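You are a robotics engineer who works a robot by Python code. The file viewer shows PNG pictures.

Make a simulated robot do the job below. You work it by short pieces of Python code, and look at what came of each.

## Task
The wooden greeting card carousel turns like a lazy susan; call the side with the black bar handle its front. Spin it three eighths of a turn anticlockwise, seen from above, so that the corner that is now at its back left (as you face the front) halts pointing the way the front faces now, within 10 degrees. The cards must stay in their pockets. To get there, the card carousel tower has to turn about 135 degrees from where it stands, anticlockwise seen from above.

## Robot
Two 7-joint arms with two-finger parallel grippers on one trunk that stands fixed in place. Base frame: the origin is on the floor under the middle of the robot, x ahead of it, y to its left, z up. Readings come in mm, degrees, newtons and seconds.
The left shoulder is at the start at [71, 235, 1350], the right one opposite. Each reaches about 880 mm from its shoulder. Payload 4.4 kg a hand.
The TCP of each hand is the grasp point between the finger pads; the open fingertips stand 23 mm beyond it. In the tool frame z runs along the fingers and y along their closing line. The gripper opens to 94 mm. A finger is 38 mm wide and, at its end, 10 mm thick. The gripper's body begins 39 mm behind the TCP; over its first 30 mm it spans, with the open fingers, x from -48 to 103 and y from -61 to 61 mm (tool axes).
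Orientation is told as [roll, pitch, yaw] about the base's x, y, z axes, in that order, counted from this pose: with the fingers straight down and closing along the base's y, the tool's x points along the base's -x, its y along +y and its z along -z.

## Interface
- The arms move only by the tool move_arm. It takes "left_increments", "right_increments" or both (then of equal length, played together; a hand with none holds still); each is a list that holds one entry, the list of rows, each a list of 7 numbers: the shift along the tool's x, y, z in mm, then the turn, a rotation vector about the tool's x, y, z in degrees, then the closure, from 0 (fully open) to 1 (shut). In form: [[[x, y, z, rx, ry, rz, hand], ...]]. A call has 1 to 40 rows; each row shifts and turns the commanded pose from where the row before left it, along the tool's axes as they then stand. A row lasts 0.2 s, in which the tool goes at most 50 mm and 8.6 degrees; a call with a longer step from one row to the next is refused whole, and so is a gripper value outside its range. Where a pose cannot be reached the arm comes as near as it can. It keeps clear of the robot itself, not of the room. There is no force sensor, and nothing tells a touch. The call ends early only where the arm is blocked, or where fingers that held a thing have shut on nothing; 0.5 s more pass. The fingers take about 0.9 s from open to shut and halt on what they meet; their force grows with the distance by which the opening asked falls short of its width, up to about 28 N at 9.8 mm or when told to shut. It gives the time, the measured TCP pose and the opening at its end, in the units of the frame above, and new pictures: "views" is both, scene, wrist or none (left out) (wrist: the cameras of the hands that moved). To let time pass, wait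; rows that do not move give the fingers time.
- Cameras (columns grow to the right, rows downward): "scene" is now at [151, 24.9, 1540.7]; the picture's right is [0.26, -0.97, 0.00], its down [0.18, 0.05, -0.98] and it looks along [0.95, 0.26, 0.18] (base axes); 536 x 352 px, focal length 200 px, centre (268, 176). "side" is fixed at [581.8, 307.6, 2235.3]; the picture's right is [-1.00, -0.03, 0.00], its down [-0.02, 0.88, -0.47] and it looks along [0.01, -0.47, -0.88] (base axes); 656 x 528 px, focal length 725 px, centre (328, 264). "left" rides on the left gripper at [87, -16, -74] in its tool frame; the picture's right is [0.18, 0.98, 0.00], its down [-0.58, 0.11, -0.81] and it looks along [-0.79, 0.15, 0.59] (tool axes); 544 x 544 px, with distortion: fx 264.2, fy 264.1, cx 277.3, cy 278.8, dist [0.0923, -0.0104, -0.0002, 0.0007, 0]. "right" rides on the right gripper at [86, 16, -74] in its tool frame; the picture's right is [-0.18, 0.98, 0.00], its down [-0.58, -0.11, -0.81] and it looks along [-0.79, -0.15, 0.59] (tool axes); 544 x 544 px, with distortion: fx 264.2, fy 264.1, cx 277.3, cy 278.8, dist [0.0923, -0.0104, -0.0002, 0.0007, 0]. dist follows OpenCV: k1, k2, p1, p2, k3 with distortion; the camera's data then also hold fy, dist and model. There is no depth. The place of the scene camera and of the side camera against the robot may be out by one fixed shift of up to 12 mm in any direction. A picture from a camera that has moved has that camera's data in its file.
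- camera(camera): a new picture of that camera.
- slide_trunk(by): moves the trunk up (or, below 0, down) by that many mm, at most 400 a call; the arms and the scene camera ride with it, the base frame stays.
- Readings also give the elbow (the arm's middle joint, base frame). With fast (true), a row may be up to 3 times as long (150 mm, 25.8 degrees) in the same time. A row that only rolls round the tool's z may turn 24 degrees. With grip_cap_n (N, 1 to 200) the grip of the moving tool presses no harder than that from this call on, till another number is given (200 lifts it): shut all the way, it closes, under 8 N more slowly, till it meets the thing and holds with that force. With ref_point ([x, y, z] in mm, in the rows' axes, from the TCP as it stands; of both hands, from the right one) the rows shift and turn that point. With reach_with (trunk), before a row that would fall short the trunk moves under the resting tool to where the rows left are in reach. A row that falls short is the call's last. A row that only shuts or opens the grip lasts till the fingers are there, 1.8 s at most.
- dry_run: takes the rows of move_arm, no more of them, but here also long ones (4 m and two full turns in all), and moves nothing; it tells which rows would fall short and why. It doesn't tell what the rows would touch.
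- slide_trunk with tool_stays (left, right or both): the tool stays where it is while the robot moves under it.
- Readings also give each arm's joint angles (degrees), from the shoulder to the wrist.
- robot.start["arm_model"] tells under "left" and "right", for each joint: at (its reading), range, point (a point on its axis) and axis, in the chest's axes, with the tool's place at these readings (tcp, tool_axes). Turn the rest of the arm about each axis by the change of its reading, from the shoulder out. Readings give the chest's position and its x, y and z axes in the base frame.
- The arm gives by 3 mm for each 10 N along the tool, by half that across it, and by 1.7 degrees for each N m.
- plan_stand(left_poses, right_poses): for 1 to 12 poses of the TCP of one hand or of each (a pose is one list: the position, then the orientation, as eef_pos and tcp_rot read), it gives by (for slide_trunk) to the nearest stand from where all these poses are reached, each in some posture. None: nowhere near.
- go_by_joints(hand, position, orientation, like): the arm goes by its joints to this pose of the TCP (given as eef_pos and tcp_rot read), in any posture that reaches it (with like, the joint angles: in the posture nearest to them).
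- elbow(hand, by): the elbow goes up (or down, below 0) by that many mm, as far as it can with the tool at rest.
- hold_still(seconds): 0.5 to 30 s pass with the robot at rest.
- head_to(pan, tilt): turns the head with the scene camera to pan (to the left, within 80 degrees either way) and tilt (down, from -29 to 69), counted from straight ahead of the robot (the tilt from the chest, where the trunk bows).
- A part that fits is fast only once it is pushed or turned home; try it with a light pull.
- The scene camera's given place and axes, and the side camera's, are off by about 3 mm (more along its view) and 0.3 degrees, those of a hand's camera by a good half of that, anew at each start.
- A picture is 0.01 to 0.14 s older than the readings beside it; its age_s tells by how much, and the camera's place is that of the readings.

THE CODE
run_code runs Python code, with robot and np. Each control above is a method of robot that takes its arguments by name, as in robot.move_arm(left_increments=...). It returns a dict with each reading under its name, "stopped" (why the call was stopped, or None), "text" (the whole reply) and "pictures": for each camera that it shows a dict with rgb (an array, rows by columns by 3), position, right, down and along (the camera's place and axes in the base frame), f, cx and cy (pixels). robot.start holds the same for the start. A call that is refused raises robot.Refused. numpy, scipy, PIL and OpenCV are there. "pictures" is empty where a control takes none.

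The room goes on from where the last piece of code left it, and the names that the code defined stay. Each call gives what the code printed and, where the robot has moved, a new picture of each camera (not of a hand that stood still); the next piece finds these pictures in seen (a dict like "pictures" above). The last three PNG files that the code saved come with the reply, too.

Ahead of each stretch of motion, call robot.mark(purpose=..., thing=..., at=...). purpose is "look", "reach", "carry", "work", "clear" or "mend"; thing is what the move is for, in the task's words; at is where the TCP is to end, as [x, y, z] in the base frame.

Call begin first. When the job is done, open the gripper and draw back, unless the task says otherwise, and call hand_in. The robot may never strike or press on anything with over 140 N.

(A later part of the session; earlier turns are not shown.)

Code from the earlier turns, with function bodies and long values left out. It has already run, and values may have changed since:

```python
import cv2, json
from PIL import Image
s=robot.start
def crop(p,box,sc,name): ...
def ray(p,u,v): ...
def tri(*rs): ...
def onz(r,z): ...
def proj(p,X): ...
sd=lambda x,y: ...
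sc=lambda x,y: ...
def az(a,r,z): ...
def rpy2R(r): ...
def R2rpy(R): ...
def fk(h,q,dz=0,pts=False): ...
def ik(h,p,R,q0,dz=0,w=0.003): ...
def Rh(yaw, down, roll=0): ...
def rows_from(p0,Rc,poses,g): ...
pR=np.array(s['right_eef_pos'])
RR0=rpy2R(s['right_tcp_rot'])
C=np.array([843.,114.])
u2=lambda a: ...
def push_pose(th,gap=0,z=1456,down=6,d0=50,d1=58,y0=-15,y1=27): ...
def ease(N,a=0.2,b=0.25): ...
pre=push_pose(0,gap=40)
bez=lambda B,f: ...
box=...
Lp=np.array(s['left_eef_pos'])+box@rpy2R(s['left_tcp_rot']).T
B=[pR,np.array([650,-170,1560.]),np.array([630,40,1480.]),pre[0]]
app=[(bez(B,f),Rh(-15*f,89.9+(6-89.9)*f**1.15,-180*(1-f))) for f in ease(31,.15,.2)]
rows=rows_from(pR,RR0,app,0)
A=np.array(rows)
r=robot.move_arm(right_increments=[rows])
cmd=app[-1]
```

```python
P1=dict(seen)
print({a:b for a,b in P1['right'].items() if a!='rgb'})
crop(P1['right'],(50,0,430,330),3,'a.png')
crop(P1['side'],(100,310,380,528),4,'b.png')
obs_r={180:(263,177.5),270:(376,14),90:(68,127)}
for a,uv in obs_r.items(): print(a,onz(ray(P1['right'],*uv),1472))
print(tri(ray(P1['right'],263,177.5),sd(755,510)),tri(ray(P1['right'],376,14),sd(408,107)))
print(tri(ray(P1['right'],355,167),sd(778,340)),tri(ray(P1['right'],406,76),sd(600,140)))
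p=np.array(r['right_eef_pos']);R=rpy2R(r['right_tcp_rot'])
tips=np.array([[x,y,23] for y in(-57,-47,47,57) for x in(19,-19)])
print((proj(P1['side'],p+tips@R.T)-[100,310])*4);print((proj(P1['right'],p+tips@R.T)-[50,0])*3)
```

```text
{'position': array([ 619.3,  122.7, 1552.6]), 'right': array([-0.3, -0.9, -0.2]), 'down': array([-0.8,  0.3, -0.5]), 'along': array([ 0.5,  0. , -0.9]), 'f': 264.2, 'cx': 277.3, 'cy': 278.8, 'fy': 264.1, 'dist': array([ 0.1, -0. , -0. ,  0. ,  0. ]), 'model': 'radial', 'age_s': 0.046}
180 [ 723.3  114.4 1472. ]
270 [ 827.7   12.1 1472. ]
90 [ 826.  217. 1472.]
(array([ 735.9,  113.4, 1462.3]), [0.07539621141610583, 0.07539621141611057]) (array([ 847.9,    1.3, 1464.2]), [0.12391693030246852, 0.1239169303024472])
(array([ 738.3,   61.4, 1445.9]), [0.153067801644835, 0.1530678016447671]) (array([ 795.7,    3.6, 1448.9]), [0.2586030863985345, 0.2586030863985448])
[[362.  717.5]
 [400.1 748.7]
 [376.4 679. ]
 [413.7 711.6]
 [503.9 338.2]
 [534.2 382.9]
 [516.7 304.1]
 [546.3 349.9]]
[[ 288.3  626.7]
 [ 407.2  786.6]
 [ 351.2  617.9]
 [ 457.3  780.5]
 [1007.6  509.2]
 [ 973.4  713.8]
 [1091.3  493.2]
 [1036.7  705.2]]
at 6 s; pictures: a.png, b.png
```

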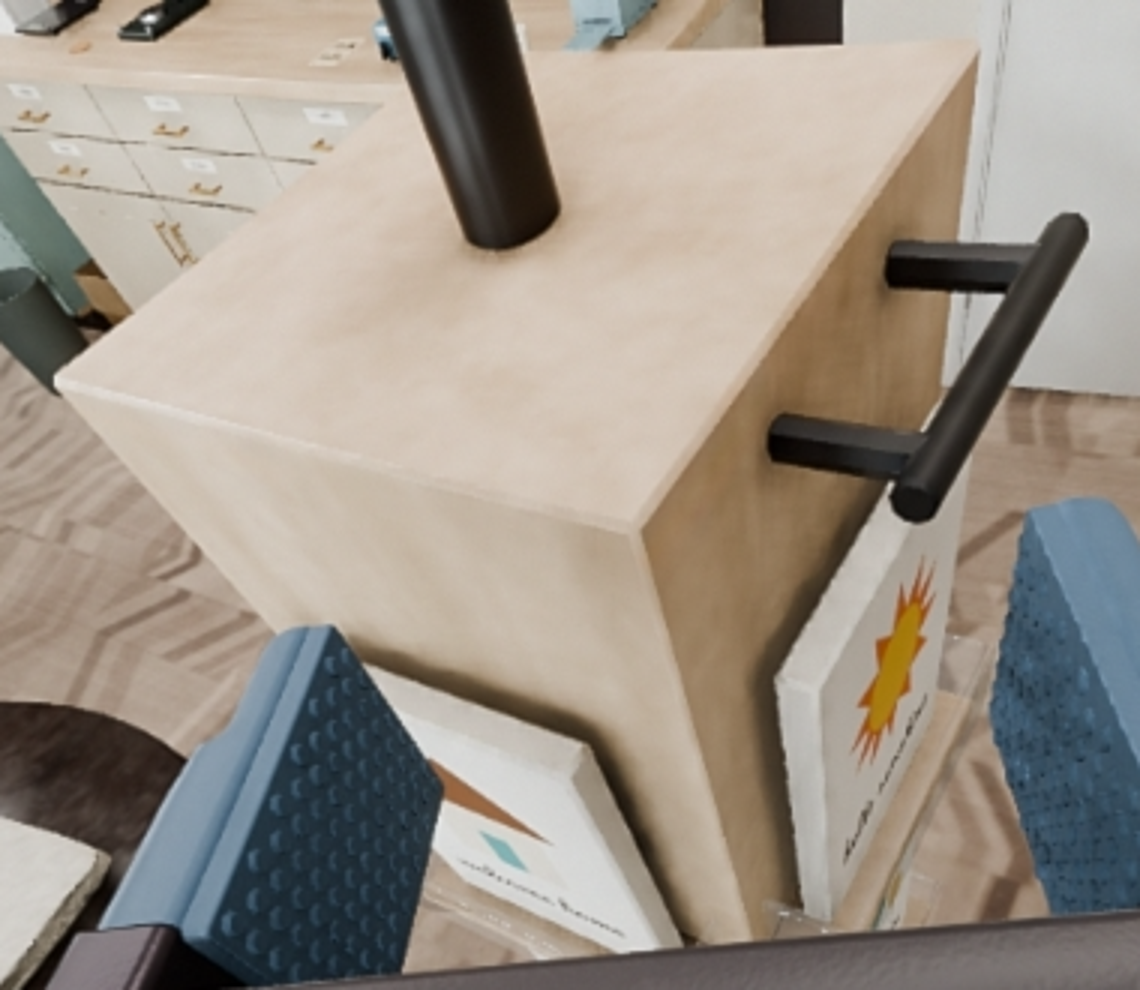

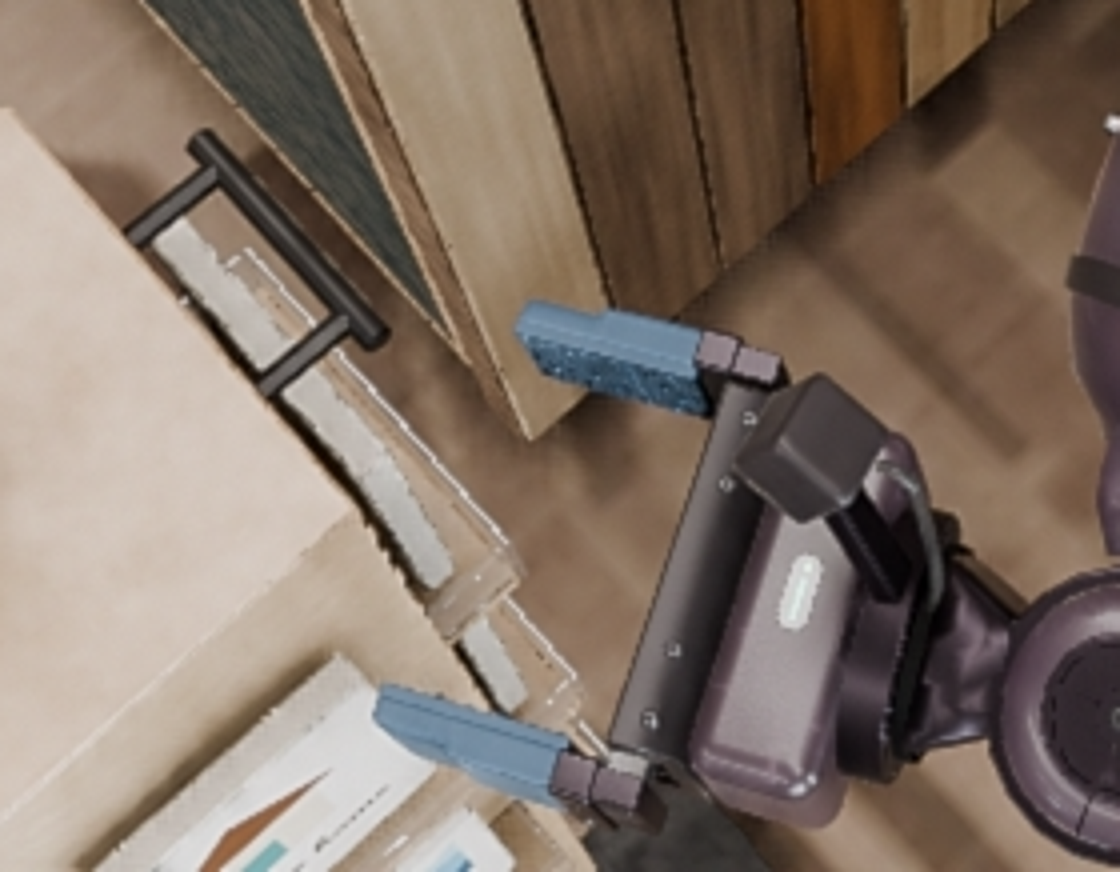

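```python
print('card top',tri(ray(P1['right'],244,248.3),sd(738,655)))
ZT=1462.5
from scipy.ndimage import map_coordinates
def rect(p,z=ZT,half=170,k=2.5,c=(847,113)):
    g=(np.arange(int(2*half*k))/k-half)
    Y,X=np.meshgrid(c[1]-g,c[0]-g)   # up = +x, left = +y
    uv=proj(p,np.stack([X.ravel(),Y.ravel(),np.full(X.size,z)],1)).reshape(*X.shape,2).astype(np.float32)
    im=cv2.remap(np.asarray(p['rgb']).astype(np.uint8),uv[...,0],uv[...,1],cv2.INTER_CUBIC)
    return im,(lambda P:(int(round((c[1]-P[1]+half)*k)),int(round((c[0]-P[0]+half)*k))))
a=onz(sd(755,510),ZT);b=onz(sd(408,107),ZT);e=b-a
front0=np.degrees(np.arctan2(e[1],e[0]))-90+360;Cs=(a+b)/2-u2(front0)*np.linalg.norm(e)/2
print('front',front0,'centre(side)',Cs,'half',np.linalg.norm(e)/2)
cr={k:onz(ray(P1['right'],*uv),ZT-1) for k,uv in obs_r.items()};print(cr,(cr[90]+cr[270])/2)
def overlay(p,th,name):
    im,f=rect(p)
    for k in range(4): cv2.circle(im,f(Cs+112*u2(front0+th+45+90*k)),4,(255,0,0),1)
    Image.fromarray(im).save(name)
overlay(P1['side'],0,'a.png')
C=np.array([848.,113.3]);HW=79.3
PP=lambda th,gap=0:push_pose(th,gap,z=1446,d0=47,d1=55,y0=-15,y1=25)
print(robot.dry_run(right_increments=[rows_from(*cmd,[PP(t) for t in range(0,141,5)],0)])['text'])
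```

```text
card top (array([ 747.9,  139.5, 1400.9]), [0.560102617481476, 0.56010261748159])
front 224.9377874290259 centre(side) [ 848.6  113.2 1462.5] half 79.72086298970633
{180: array([ 736.8,  113.4, 1461.5]), 270: array([ 854.9,   -2.3, 1461.5]), 90: array([ 852.9,  229.2, 1461.5])} [ 853.9  113.5 1461.5]
every row is in reach
at 6 s; pictures: scene, side, a.png
```

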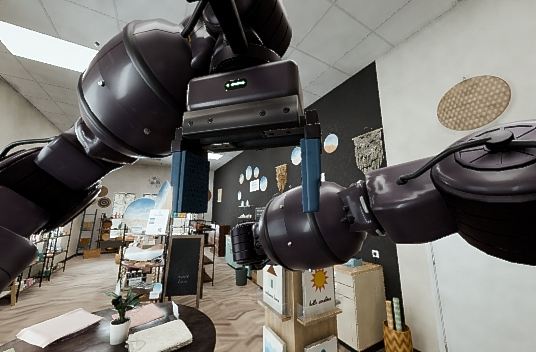

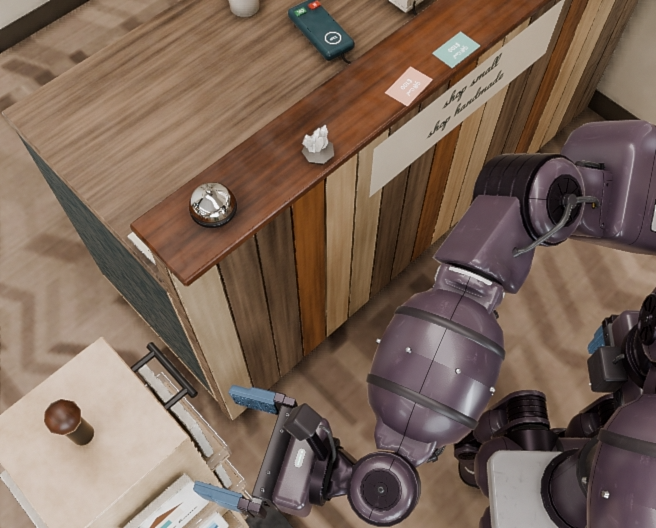

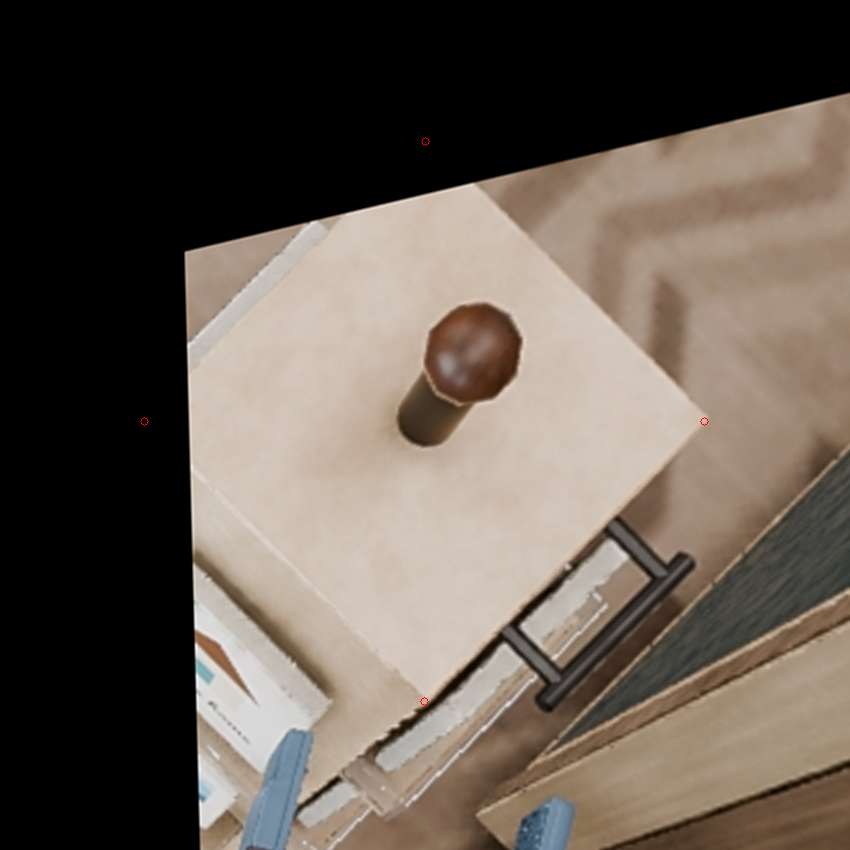

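```python
C=np.array([850.,113.3]);HW=79.7
p1,R1=PP(0,gap=4)
fs=np.cumsum([3,7,10,10,9,6,4.]);fs/=fs[-1]
path=[(cmd[0]+(p1-cmd[0])*f,R1) for f in fs]+[PP(0,gap=1)]
st=np.r_[1.2,1.6,1.8,2.1,2.4,2.7,[3.]*12,2.7,2.4,2.1,1.8,1.4,1.0,.6,.2];ths=np.cumsum(st);print(ths[-1])
path+=[PP(t) for t in ths]
robot.mark(purpose="work",thing="greeting card carousel",at=[float(v) for v in path[-1][0]])
r=robot.move_arm(right_increments=[rows_from(*cmd,path,0)]);print(r['text'])
cmd=path[-1];th=ths[-1]
ps=robot.camera(camera='side')['pictures']['side'];overlay(ps,th,'a.png')
```

```text
60.0
clock: 13.5
left_eef_pos: [307.8, 82.7, 1554.4]
left_tcp_rot: [-0.2, 0.0, 0.0]
left_grip_width: 93.8
left_joint angles: [117.3, 55.7, -47.8, 110.6, -40.9, 112.2, -80.8]
left_elbow: [334.8, 393.5, 1562.2]
right_eef_pos: [764.3, -9.4, 1447.9]
right_tcp_rot: [1.0, 84.1, -176.3]
right_grip_width: 93.6
right_joint angles: [120.6, 37.1, -108.7, 81.6, -146.9, 51.9, 106.6]
right_elbow: [389.2, -275.0, 1545.4]
right joints allow a turn about the tool's z of: [100.0, -310.0]
trunk travel left (down, up): [-328.0, 60.0]
chest position: [31.5, 0.4, 1318.4]
chest axes: [[1.0, 0.0, -0.0059], [0.0, 1.0, 0.0], [0.0059, 0.0, 1.0]]
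head pan, tilt: [15.1, -10.6]
at 14 s; pictures: scene, right, side, a.png
```

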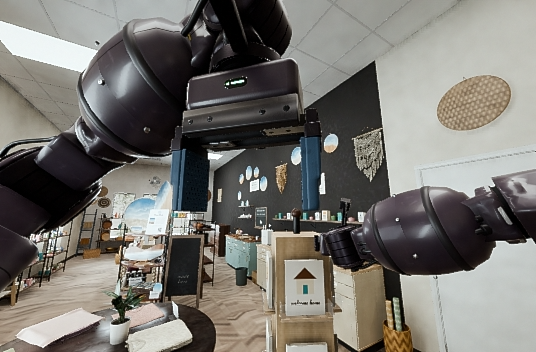

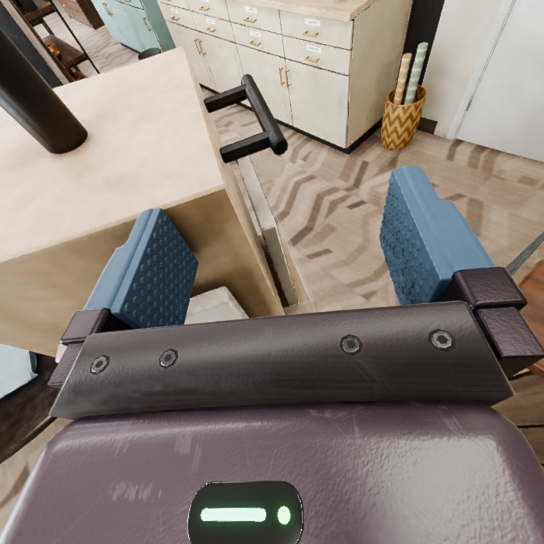

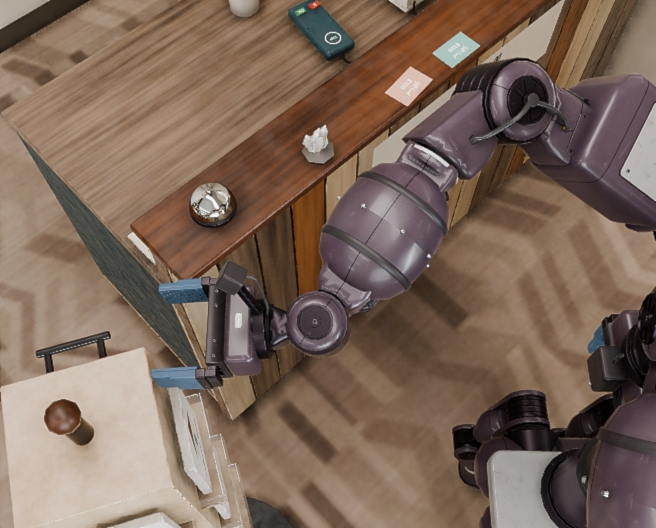

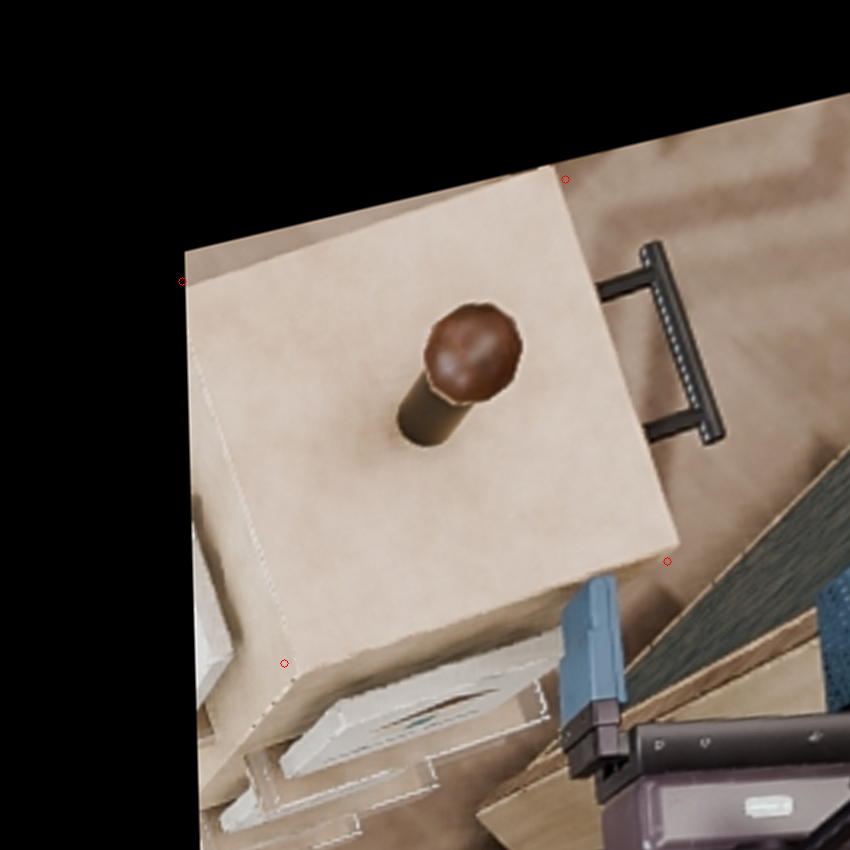

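```python
st=np.r_[.6,1.2,1.8,2.4,[3.]*16,2.8,2.6,2.4,2.2,2.0,1.8,1.5,1.2,1.0,.8,.6,.4,.2];ths=th+np.cumsum(st);print(ths[-1],len(st))
path=[PP(t) for t in ths];rows=rows_from(*cmd,path,0)
t=robot.dry_run(right_increments=[rows])['text'];print(t)
if 'every row' in t:
    robot.mark(purpose="work",thing="greeting card carousel",at=[float(v) for v in path[-1][0]])
    r=robot.move_arm(right_increments=[rows]);print(r['text'])
    cmd=path[-1];th=ths[-1];print(cmd[0])
    ps=robot.camera(camera='side')['pictures']['side'];overlay(ps,135,'a.png')
```

```text
133.5 33
every row is in reach
clock: 20.4
left_eef_pos: [308.1, 82.5, 1554.3]
left_tcp_rot: [-0.2, 0.0, 0.0]
left_grip_width: 93.8
left_joint angles: [117.2, 55.7, -47.8, 110.7, -40.9, 112.1, -80.8]
left_elbow: [332.2, 391.9, 1564.6]
right_eef_pos: [904.0, -29.7, 1447.7]
right_tcp_rot: [-0.7, 83.8, -156.2]
right_grip_width: 93.9
right_joint angles: [113.1, 21.1, -131.0, 32.5, -130.2, -4.8, 100.5]
right_elbow: [424.2, -198.0, 1470.6]
right joints allow a turn about the tool's z of: [90.0, -300.0]
trunk travel left (down, up): [-328.0, 60.0]
chest position: [31.8, 0.2, 1319.9]
chest axes: [[1.0, 0.0, -0.0056], [0.0, 1.0, 0.0001], [0.0056, -0.0001, 1.0]]
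head pan, tilt: [15.1, -10.6]
[ 903.5  -29.1 1448.4]
at 20 s; pictures: scene, right, side, a.png
```

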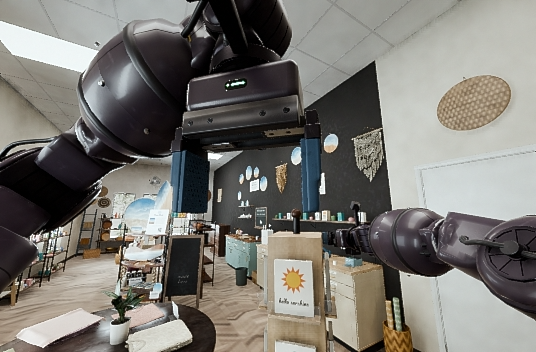

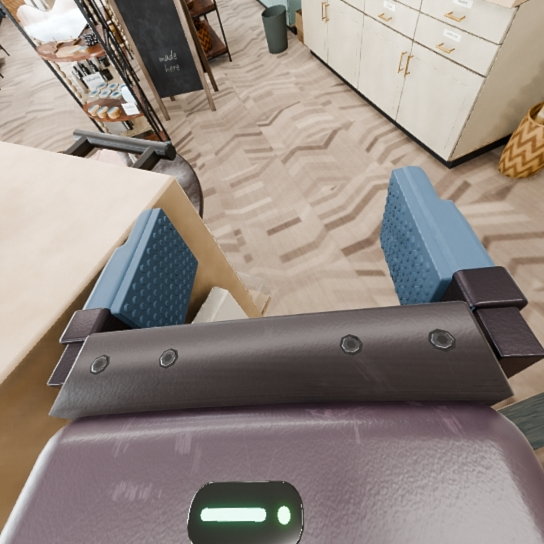

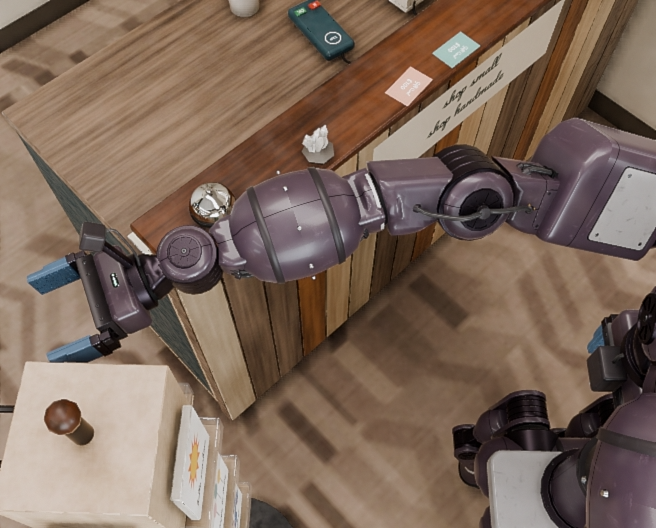

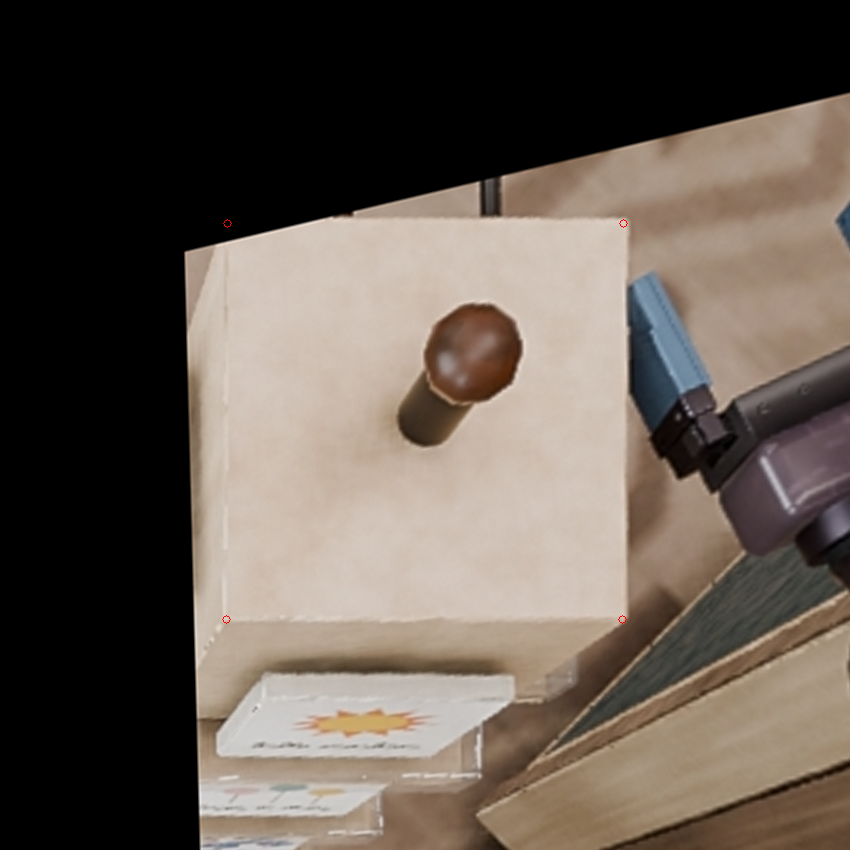

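```python
p0=cmd[0];B=[p0,p0+[-3,-55,0],p0+[-60,-95,0],p0+[-170,-120,0]]
path=[(bez(B,f),Rh(25-10*f*f,6,0)) for f in ease(12,.35,.3)];rows=rows_from(*cmd,path,0)
t=robot.dry_run(right_increments=[rows])['text'];print(t)
if 'every row' in t:
    robot.mark(purpose="clear",thing="greeting card carousel",at=[float(v) for v in path[-1][0]])
    r=robot.move_arm(right_increments=[rows]);print(r['text']);cmd=path[-1]
    ps=robot.camera(camera='side')['pictures']['side'];overlay(ps,135,'a.png')
    pl=robot.camera(camera='left')['pictures']['left'];crop(pl,(110,0,420,310),3,'b.png')
```

```text
every row is in reach
clock: 23.4
left_eef_pos: [307.9, 82.9, 1554.2]
left_tcp_rot: [-0.2, 0.0, 0.0]
left_grip_width: 93.8
left_joint angles: [117.2, 55.7, -47.8, 110.7, -40.9, 112.1, -80.8]
left_elbow: [332.2, 391.9, 1564.6]
right_eef_pos: [731.4, -150.2, 1451.5]
right_tcp_rot: [1.3, 84.0, -163.7]
right_grip_width: 93.9
right_joint angles: [106.4, 63.0, -92.6, 98.0, -155.8, 37.7, 92.7]
right_elbow: [347.4, -447.0, 1494.7]
right joints allow a turn about the tool's z of: [160.0, -290.0]
trunk travel left (down, up): [-328.0, 60.0]
chest position: [31.7, 0.5, 1319.7]
chest axes: [[1.0, 0.0, -0.0056], [0.0, 1.0, -0.0002], [0.0056, 0.0002, 1.0]]
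head pan, tilt: [15.1, -10.6]
at 23 s; pictures: scene, right, side, a.png, b.png
```

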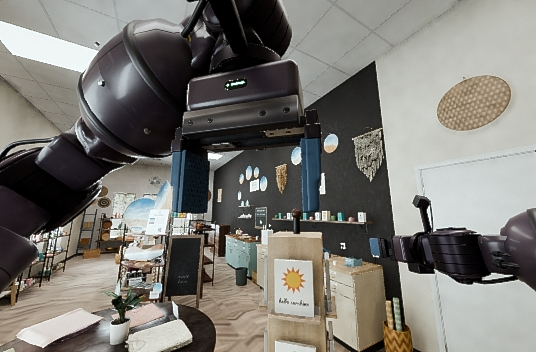

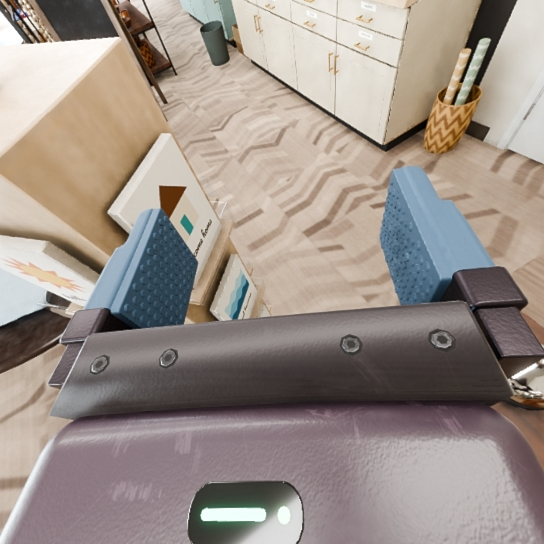

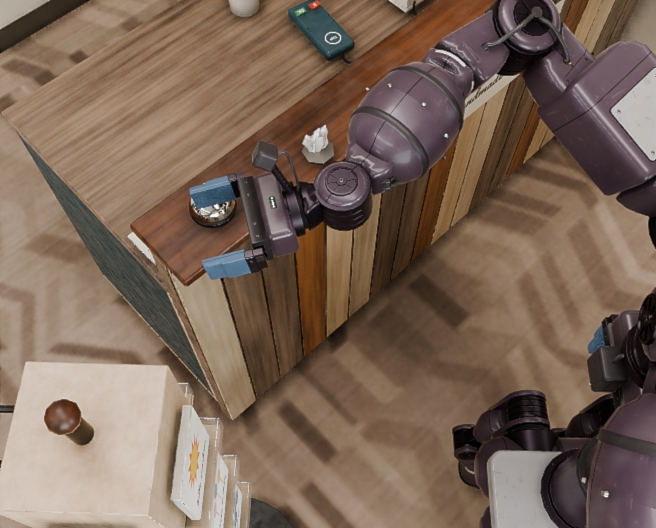

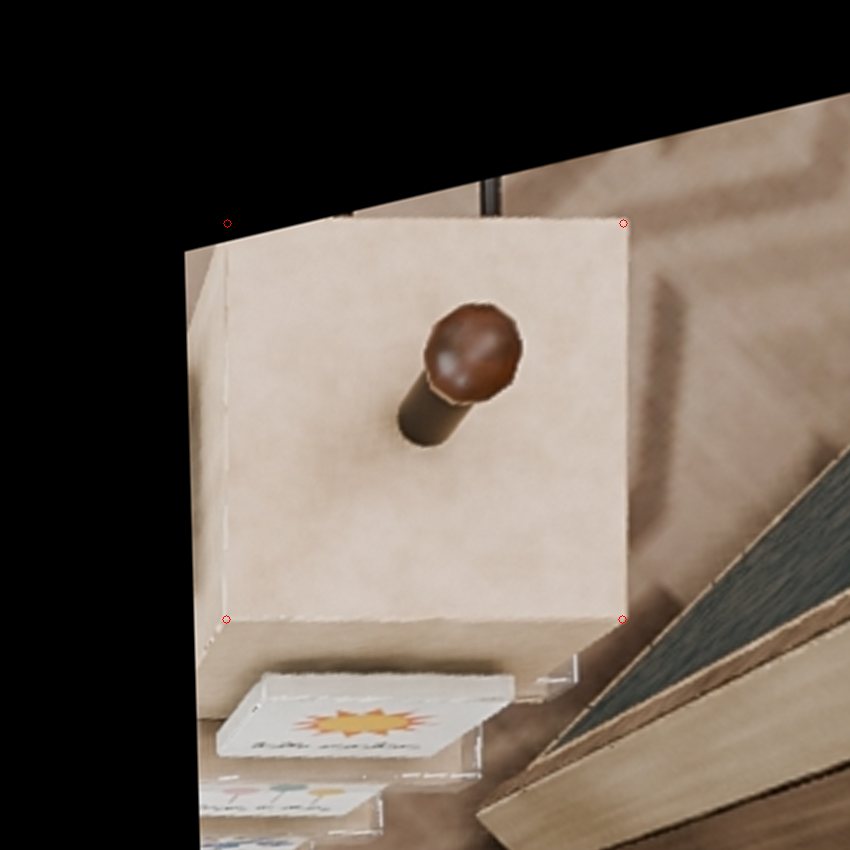

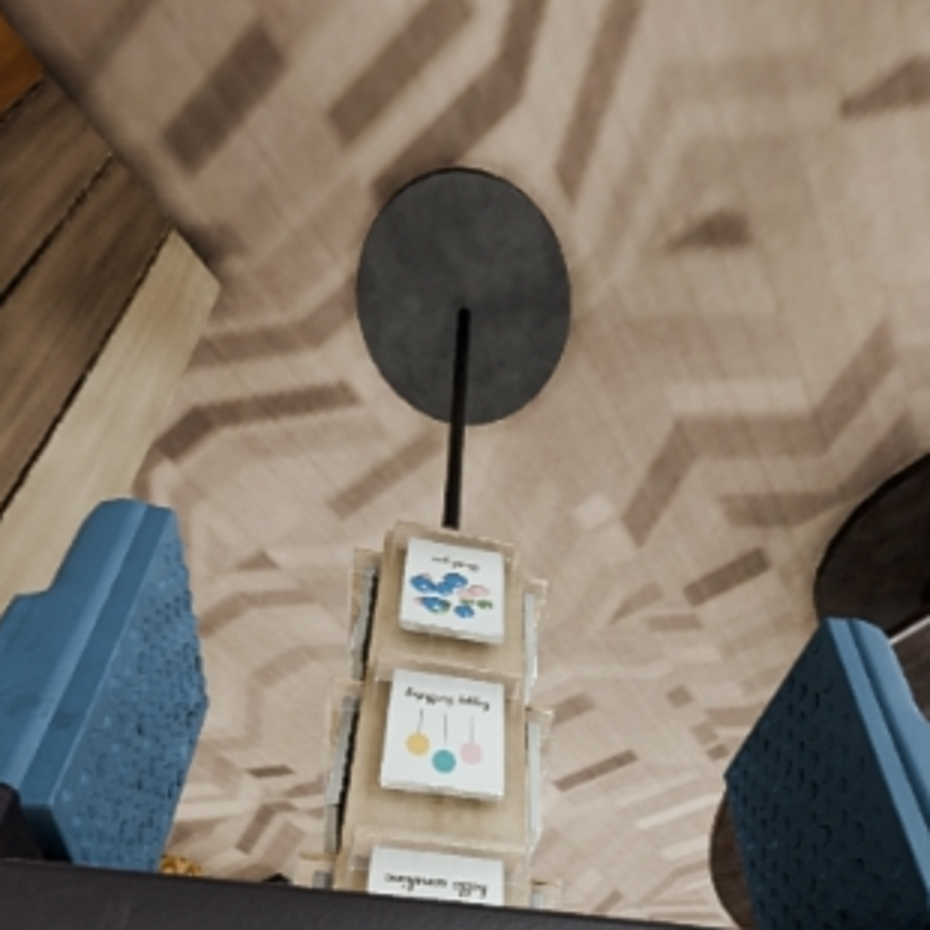

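Request:
hand_in()

```text
Handed in.
```

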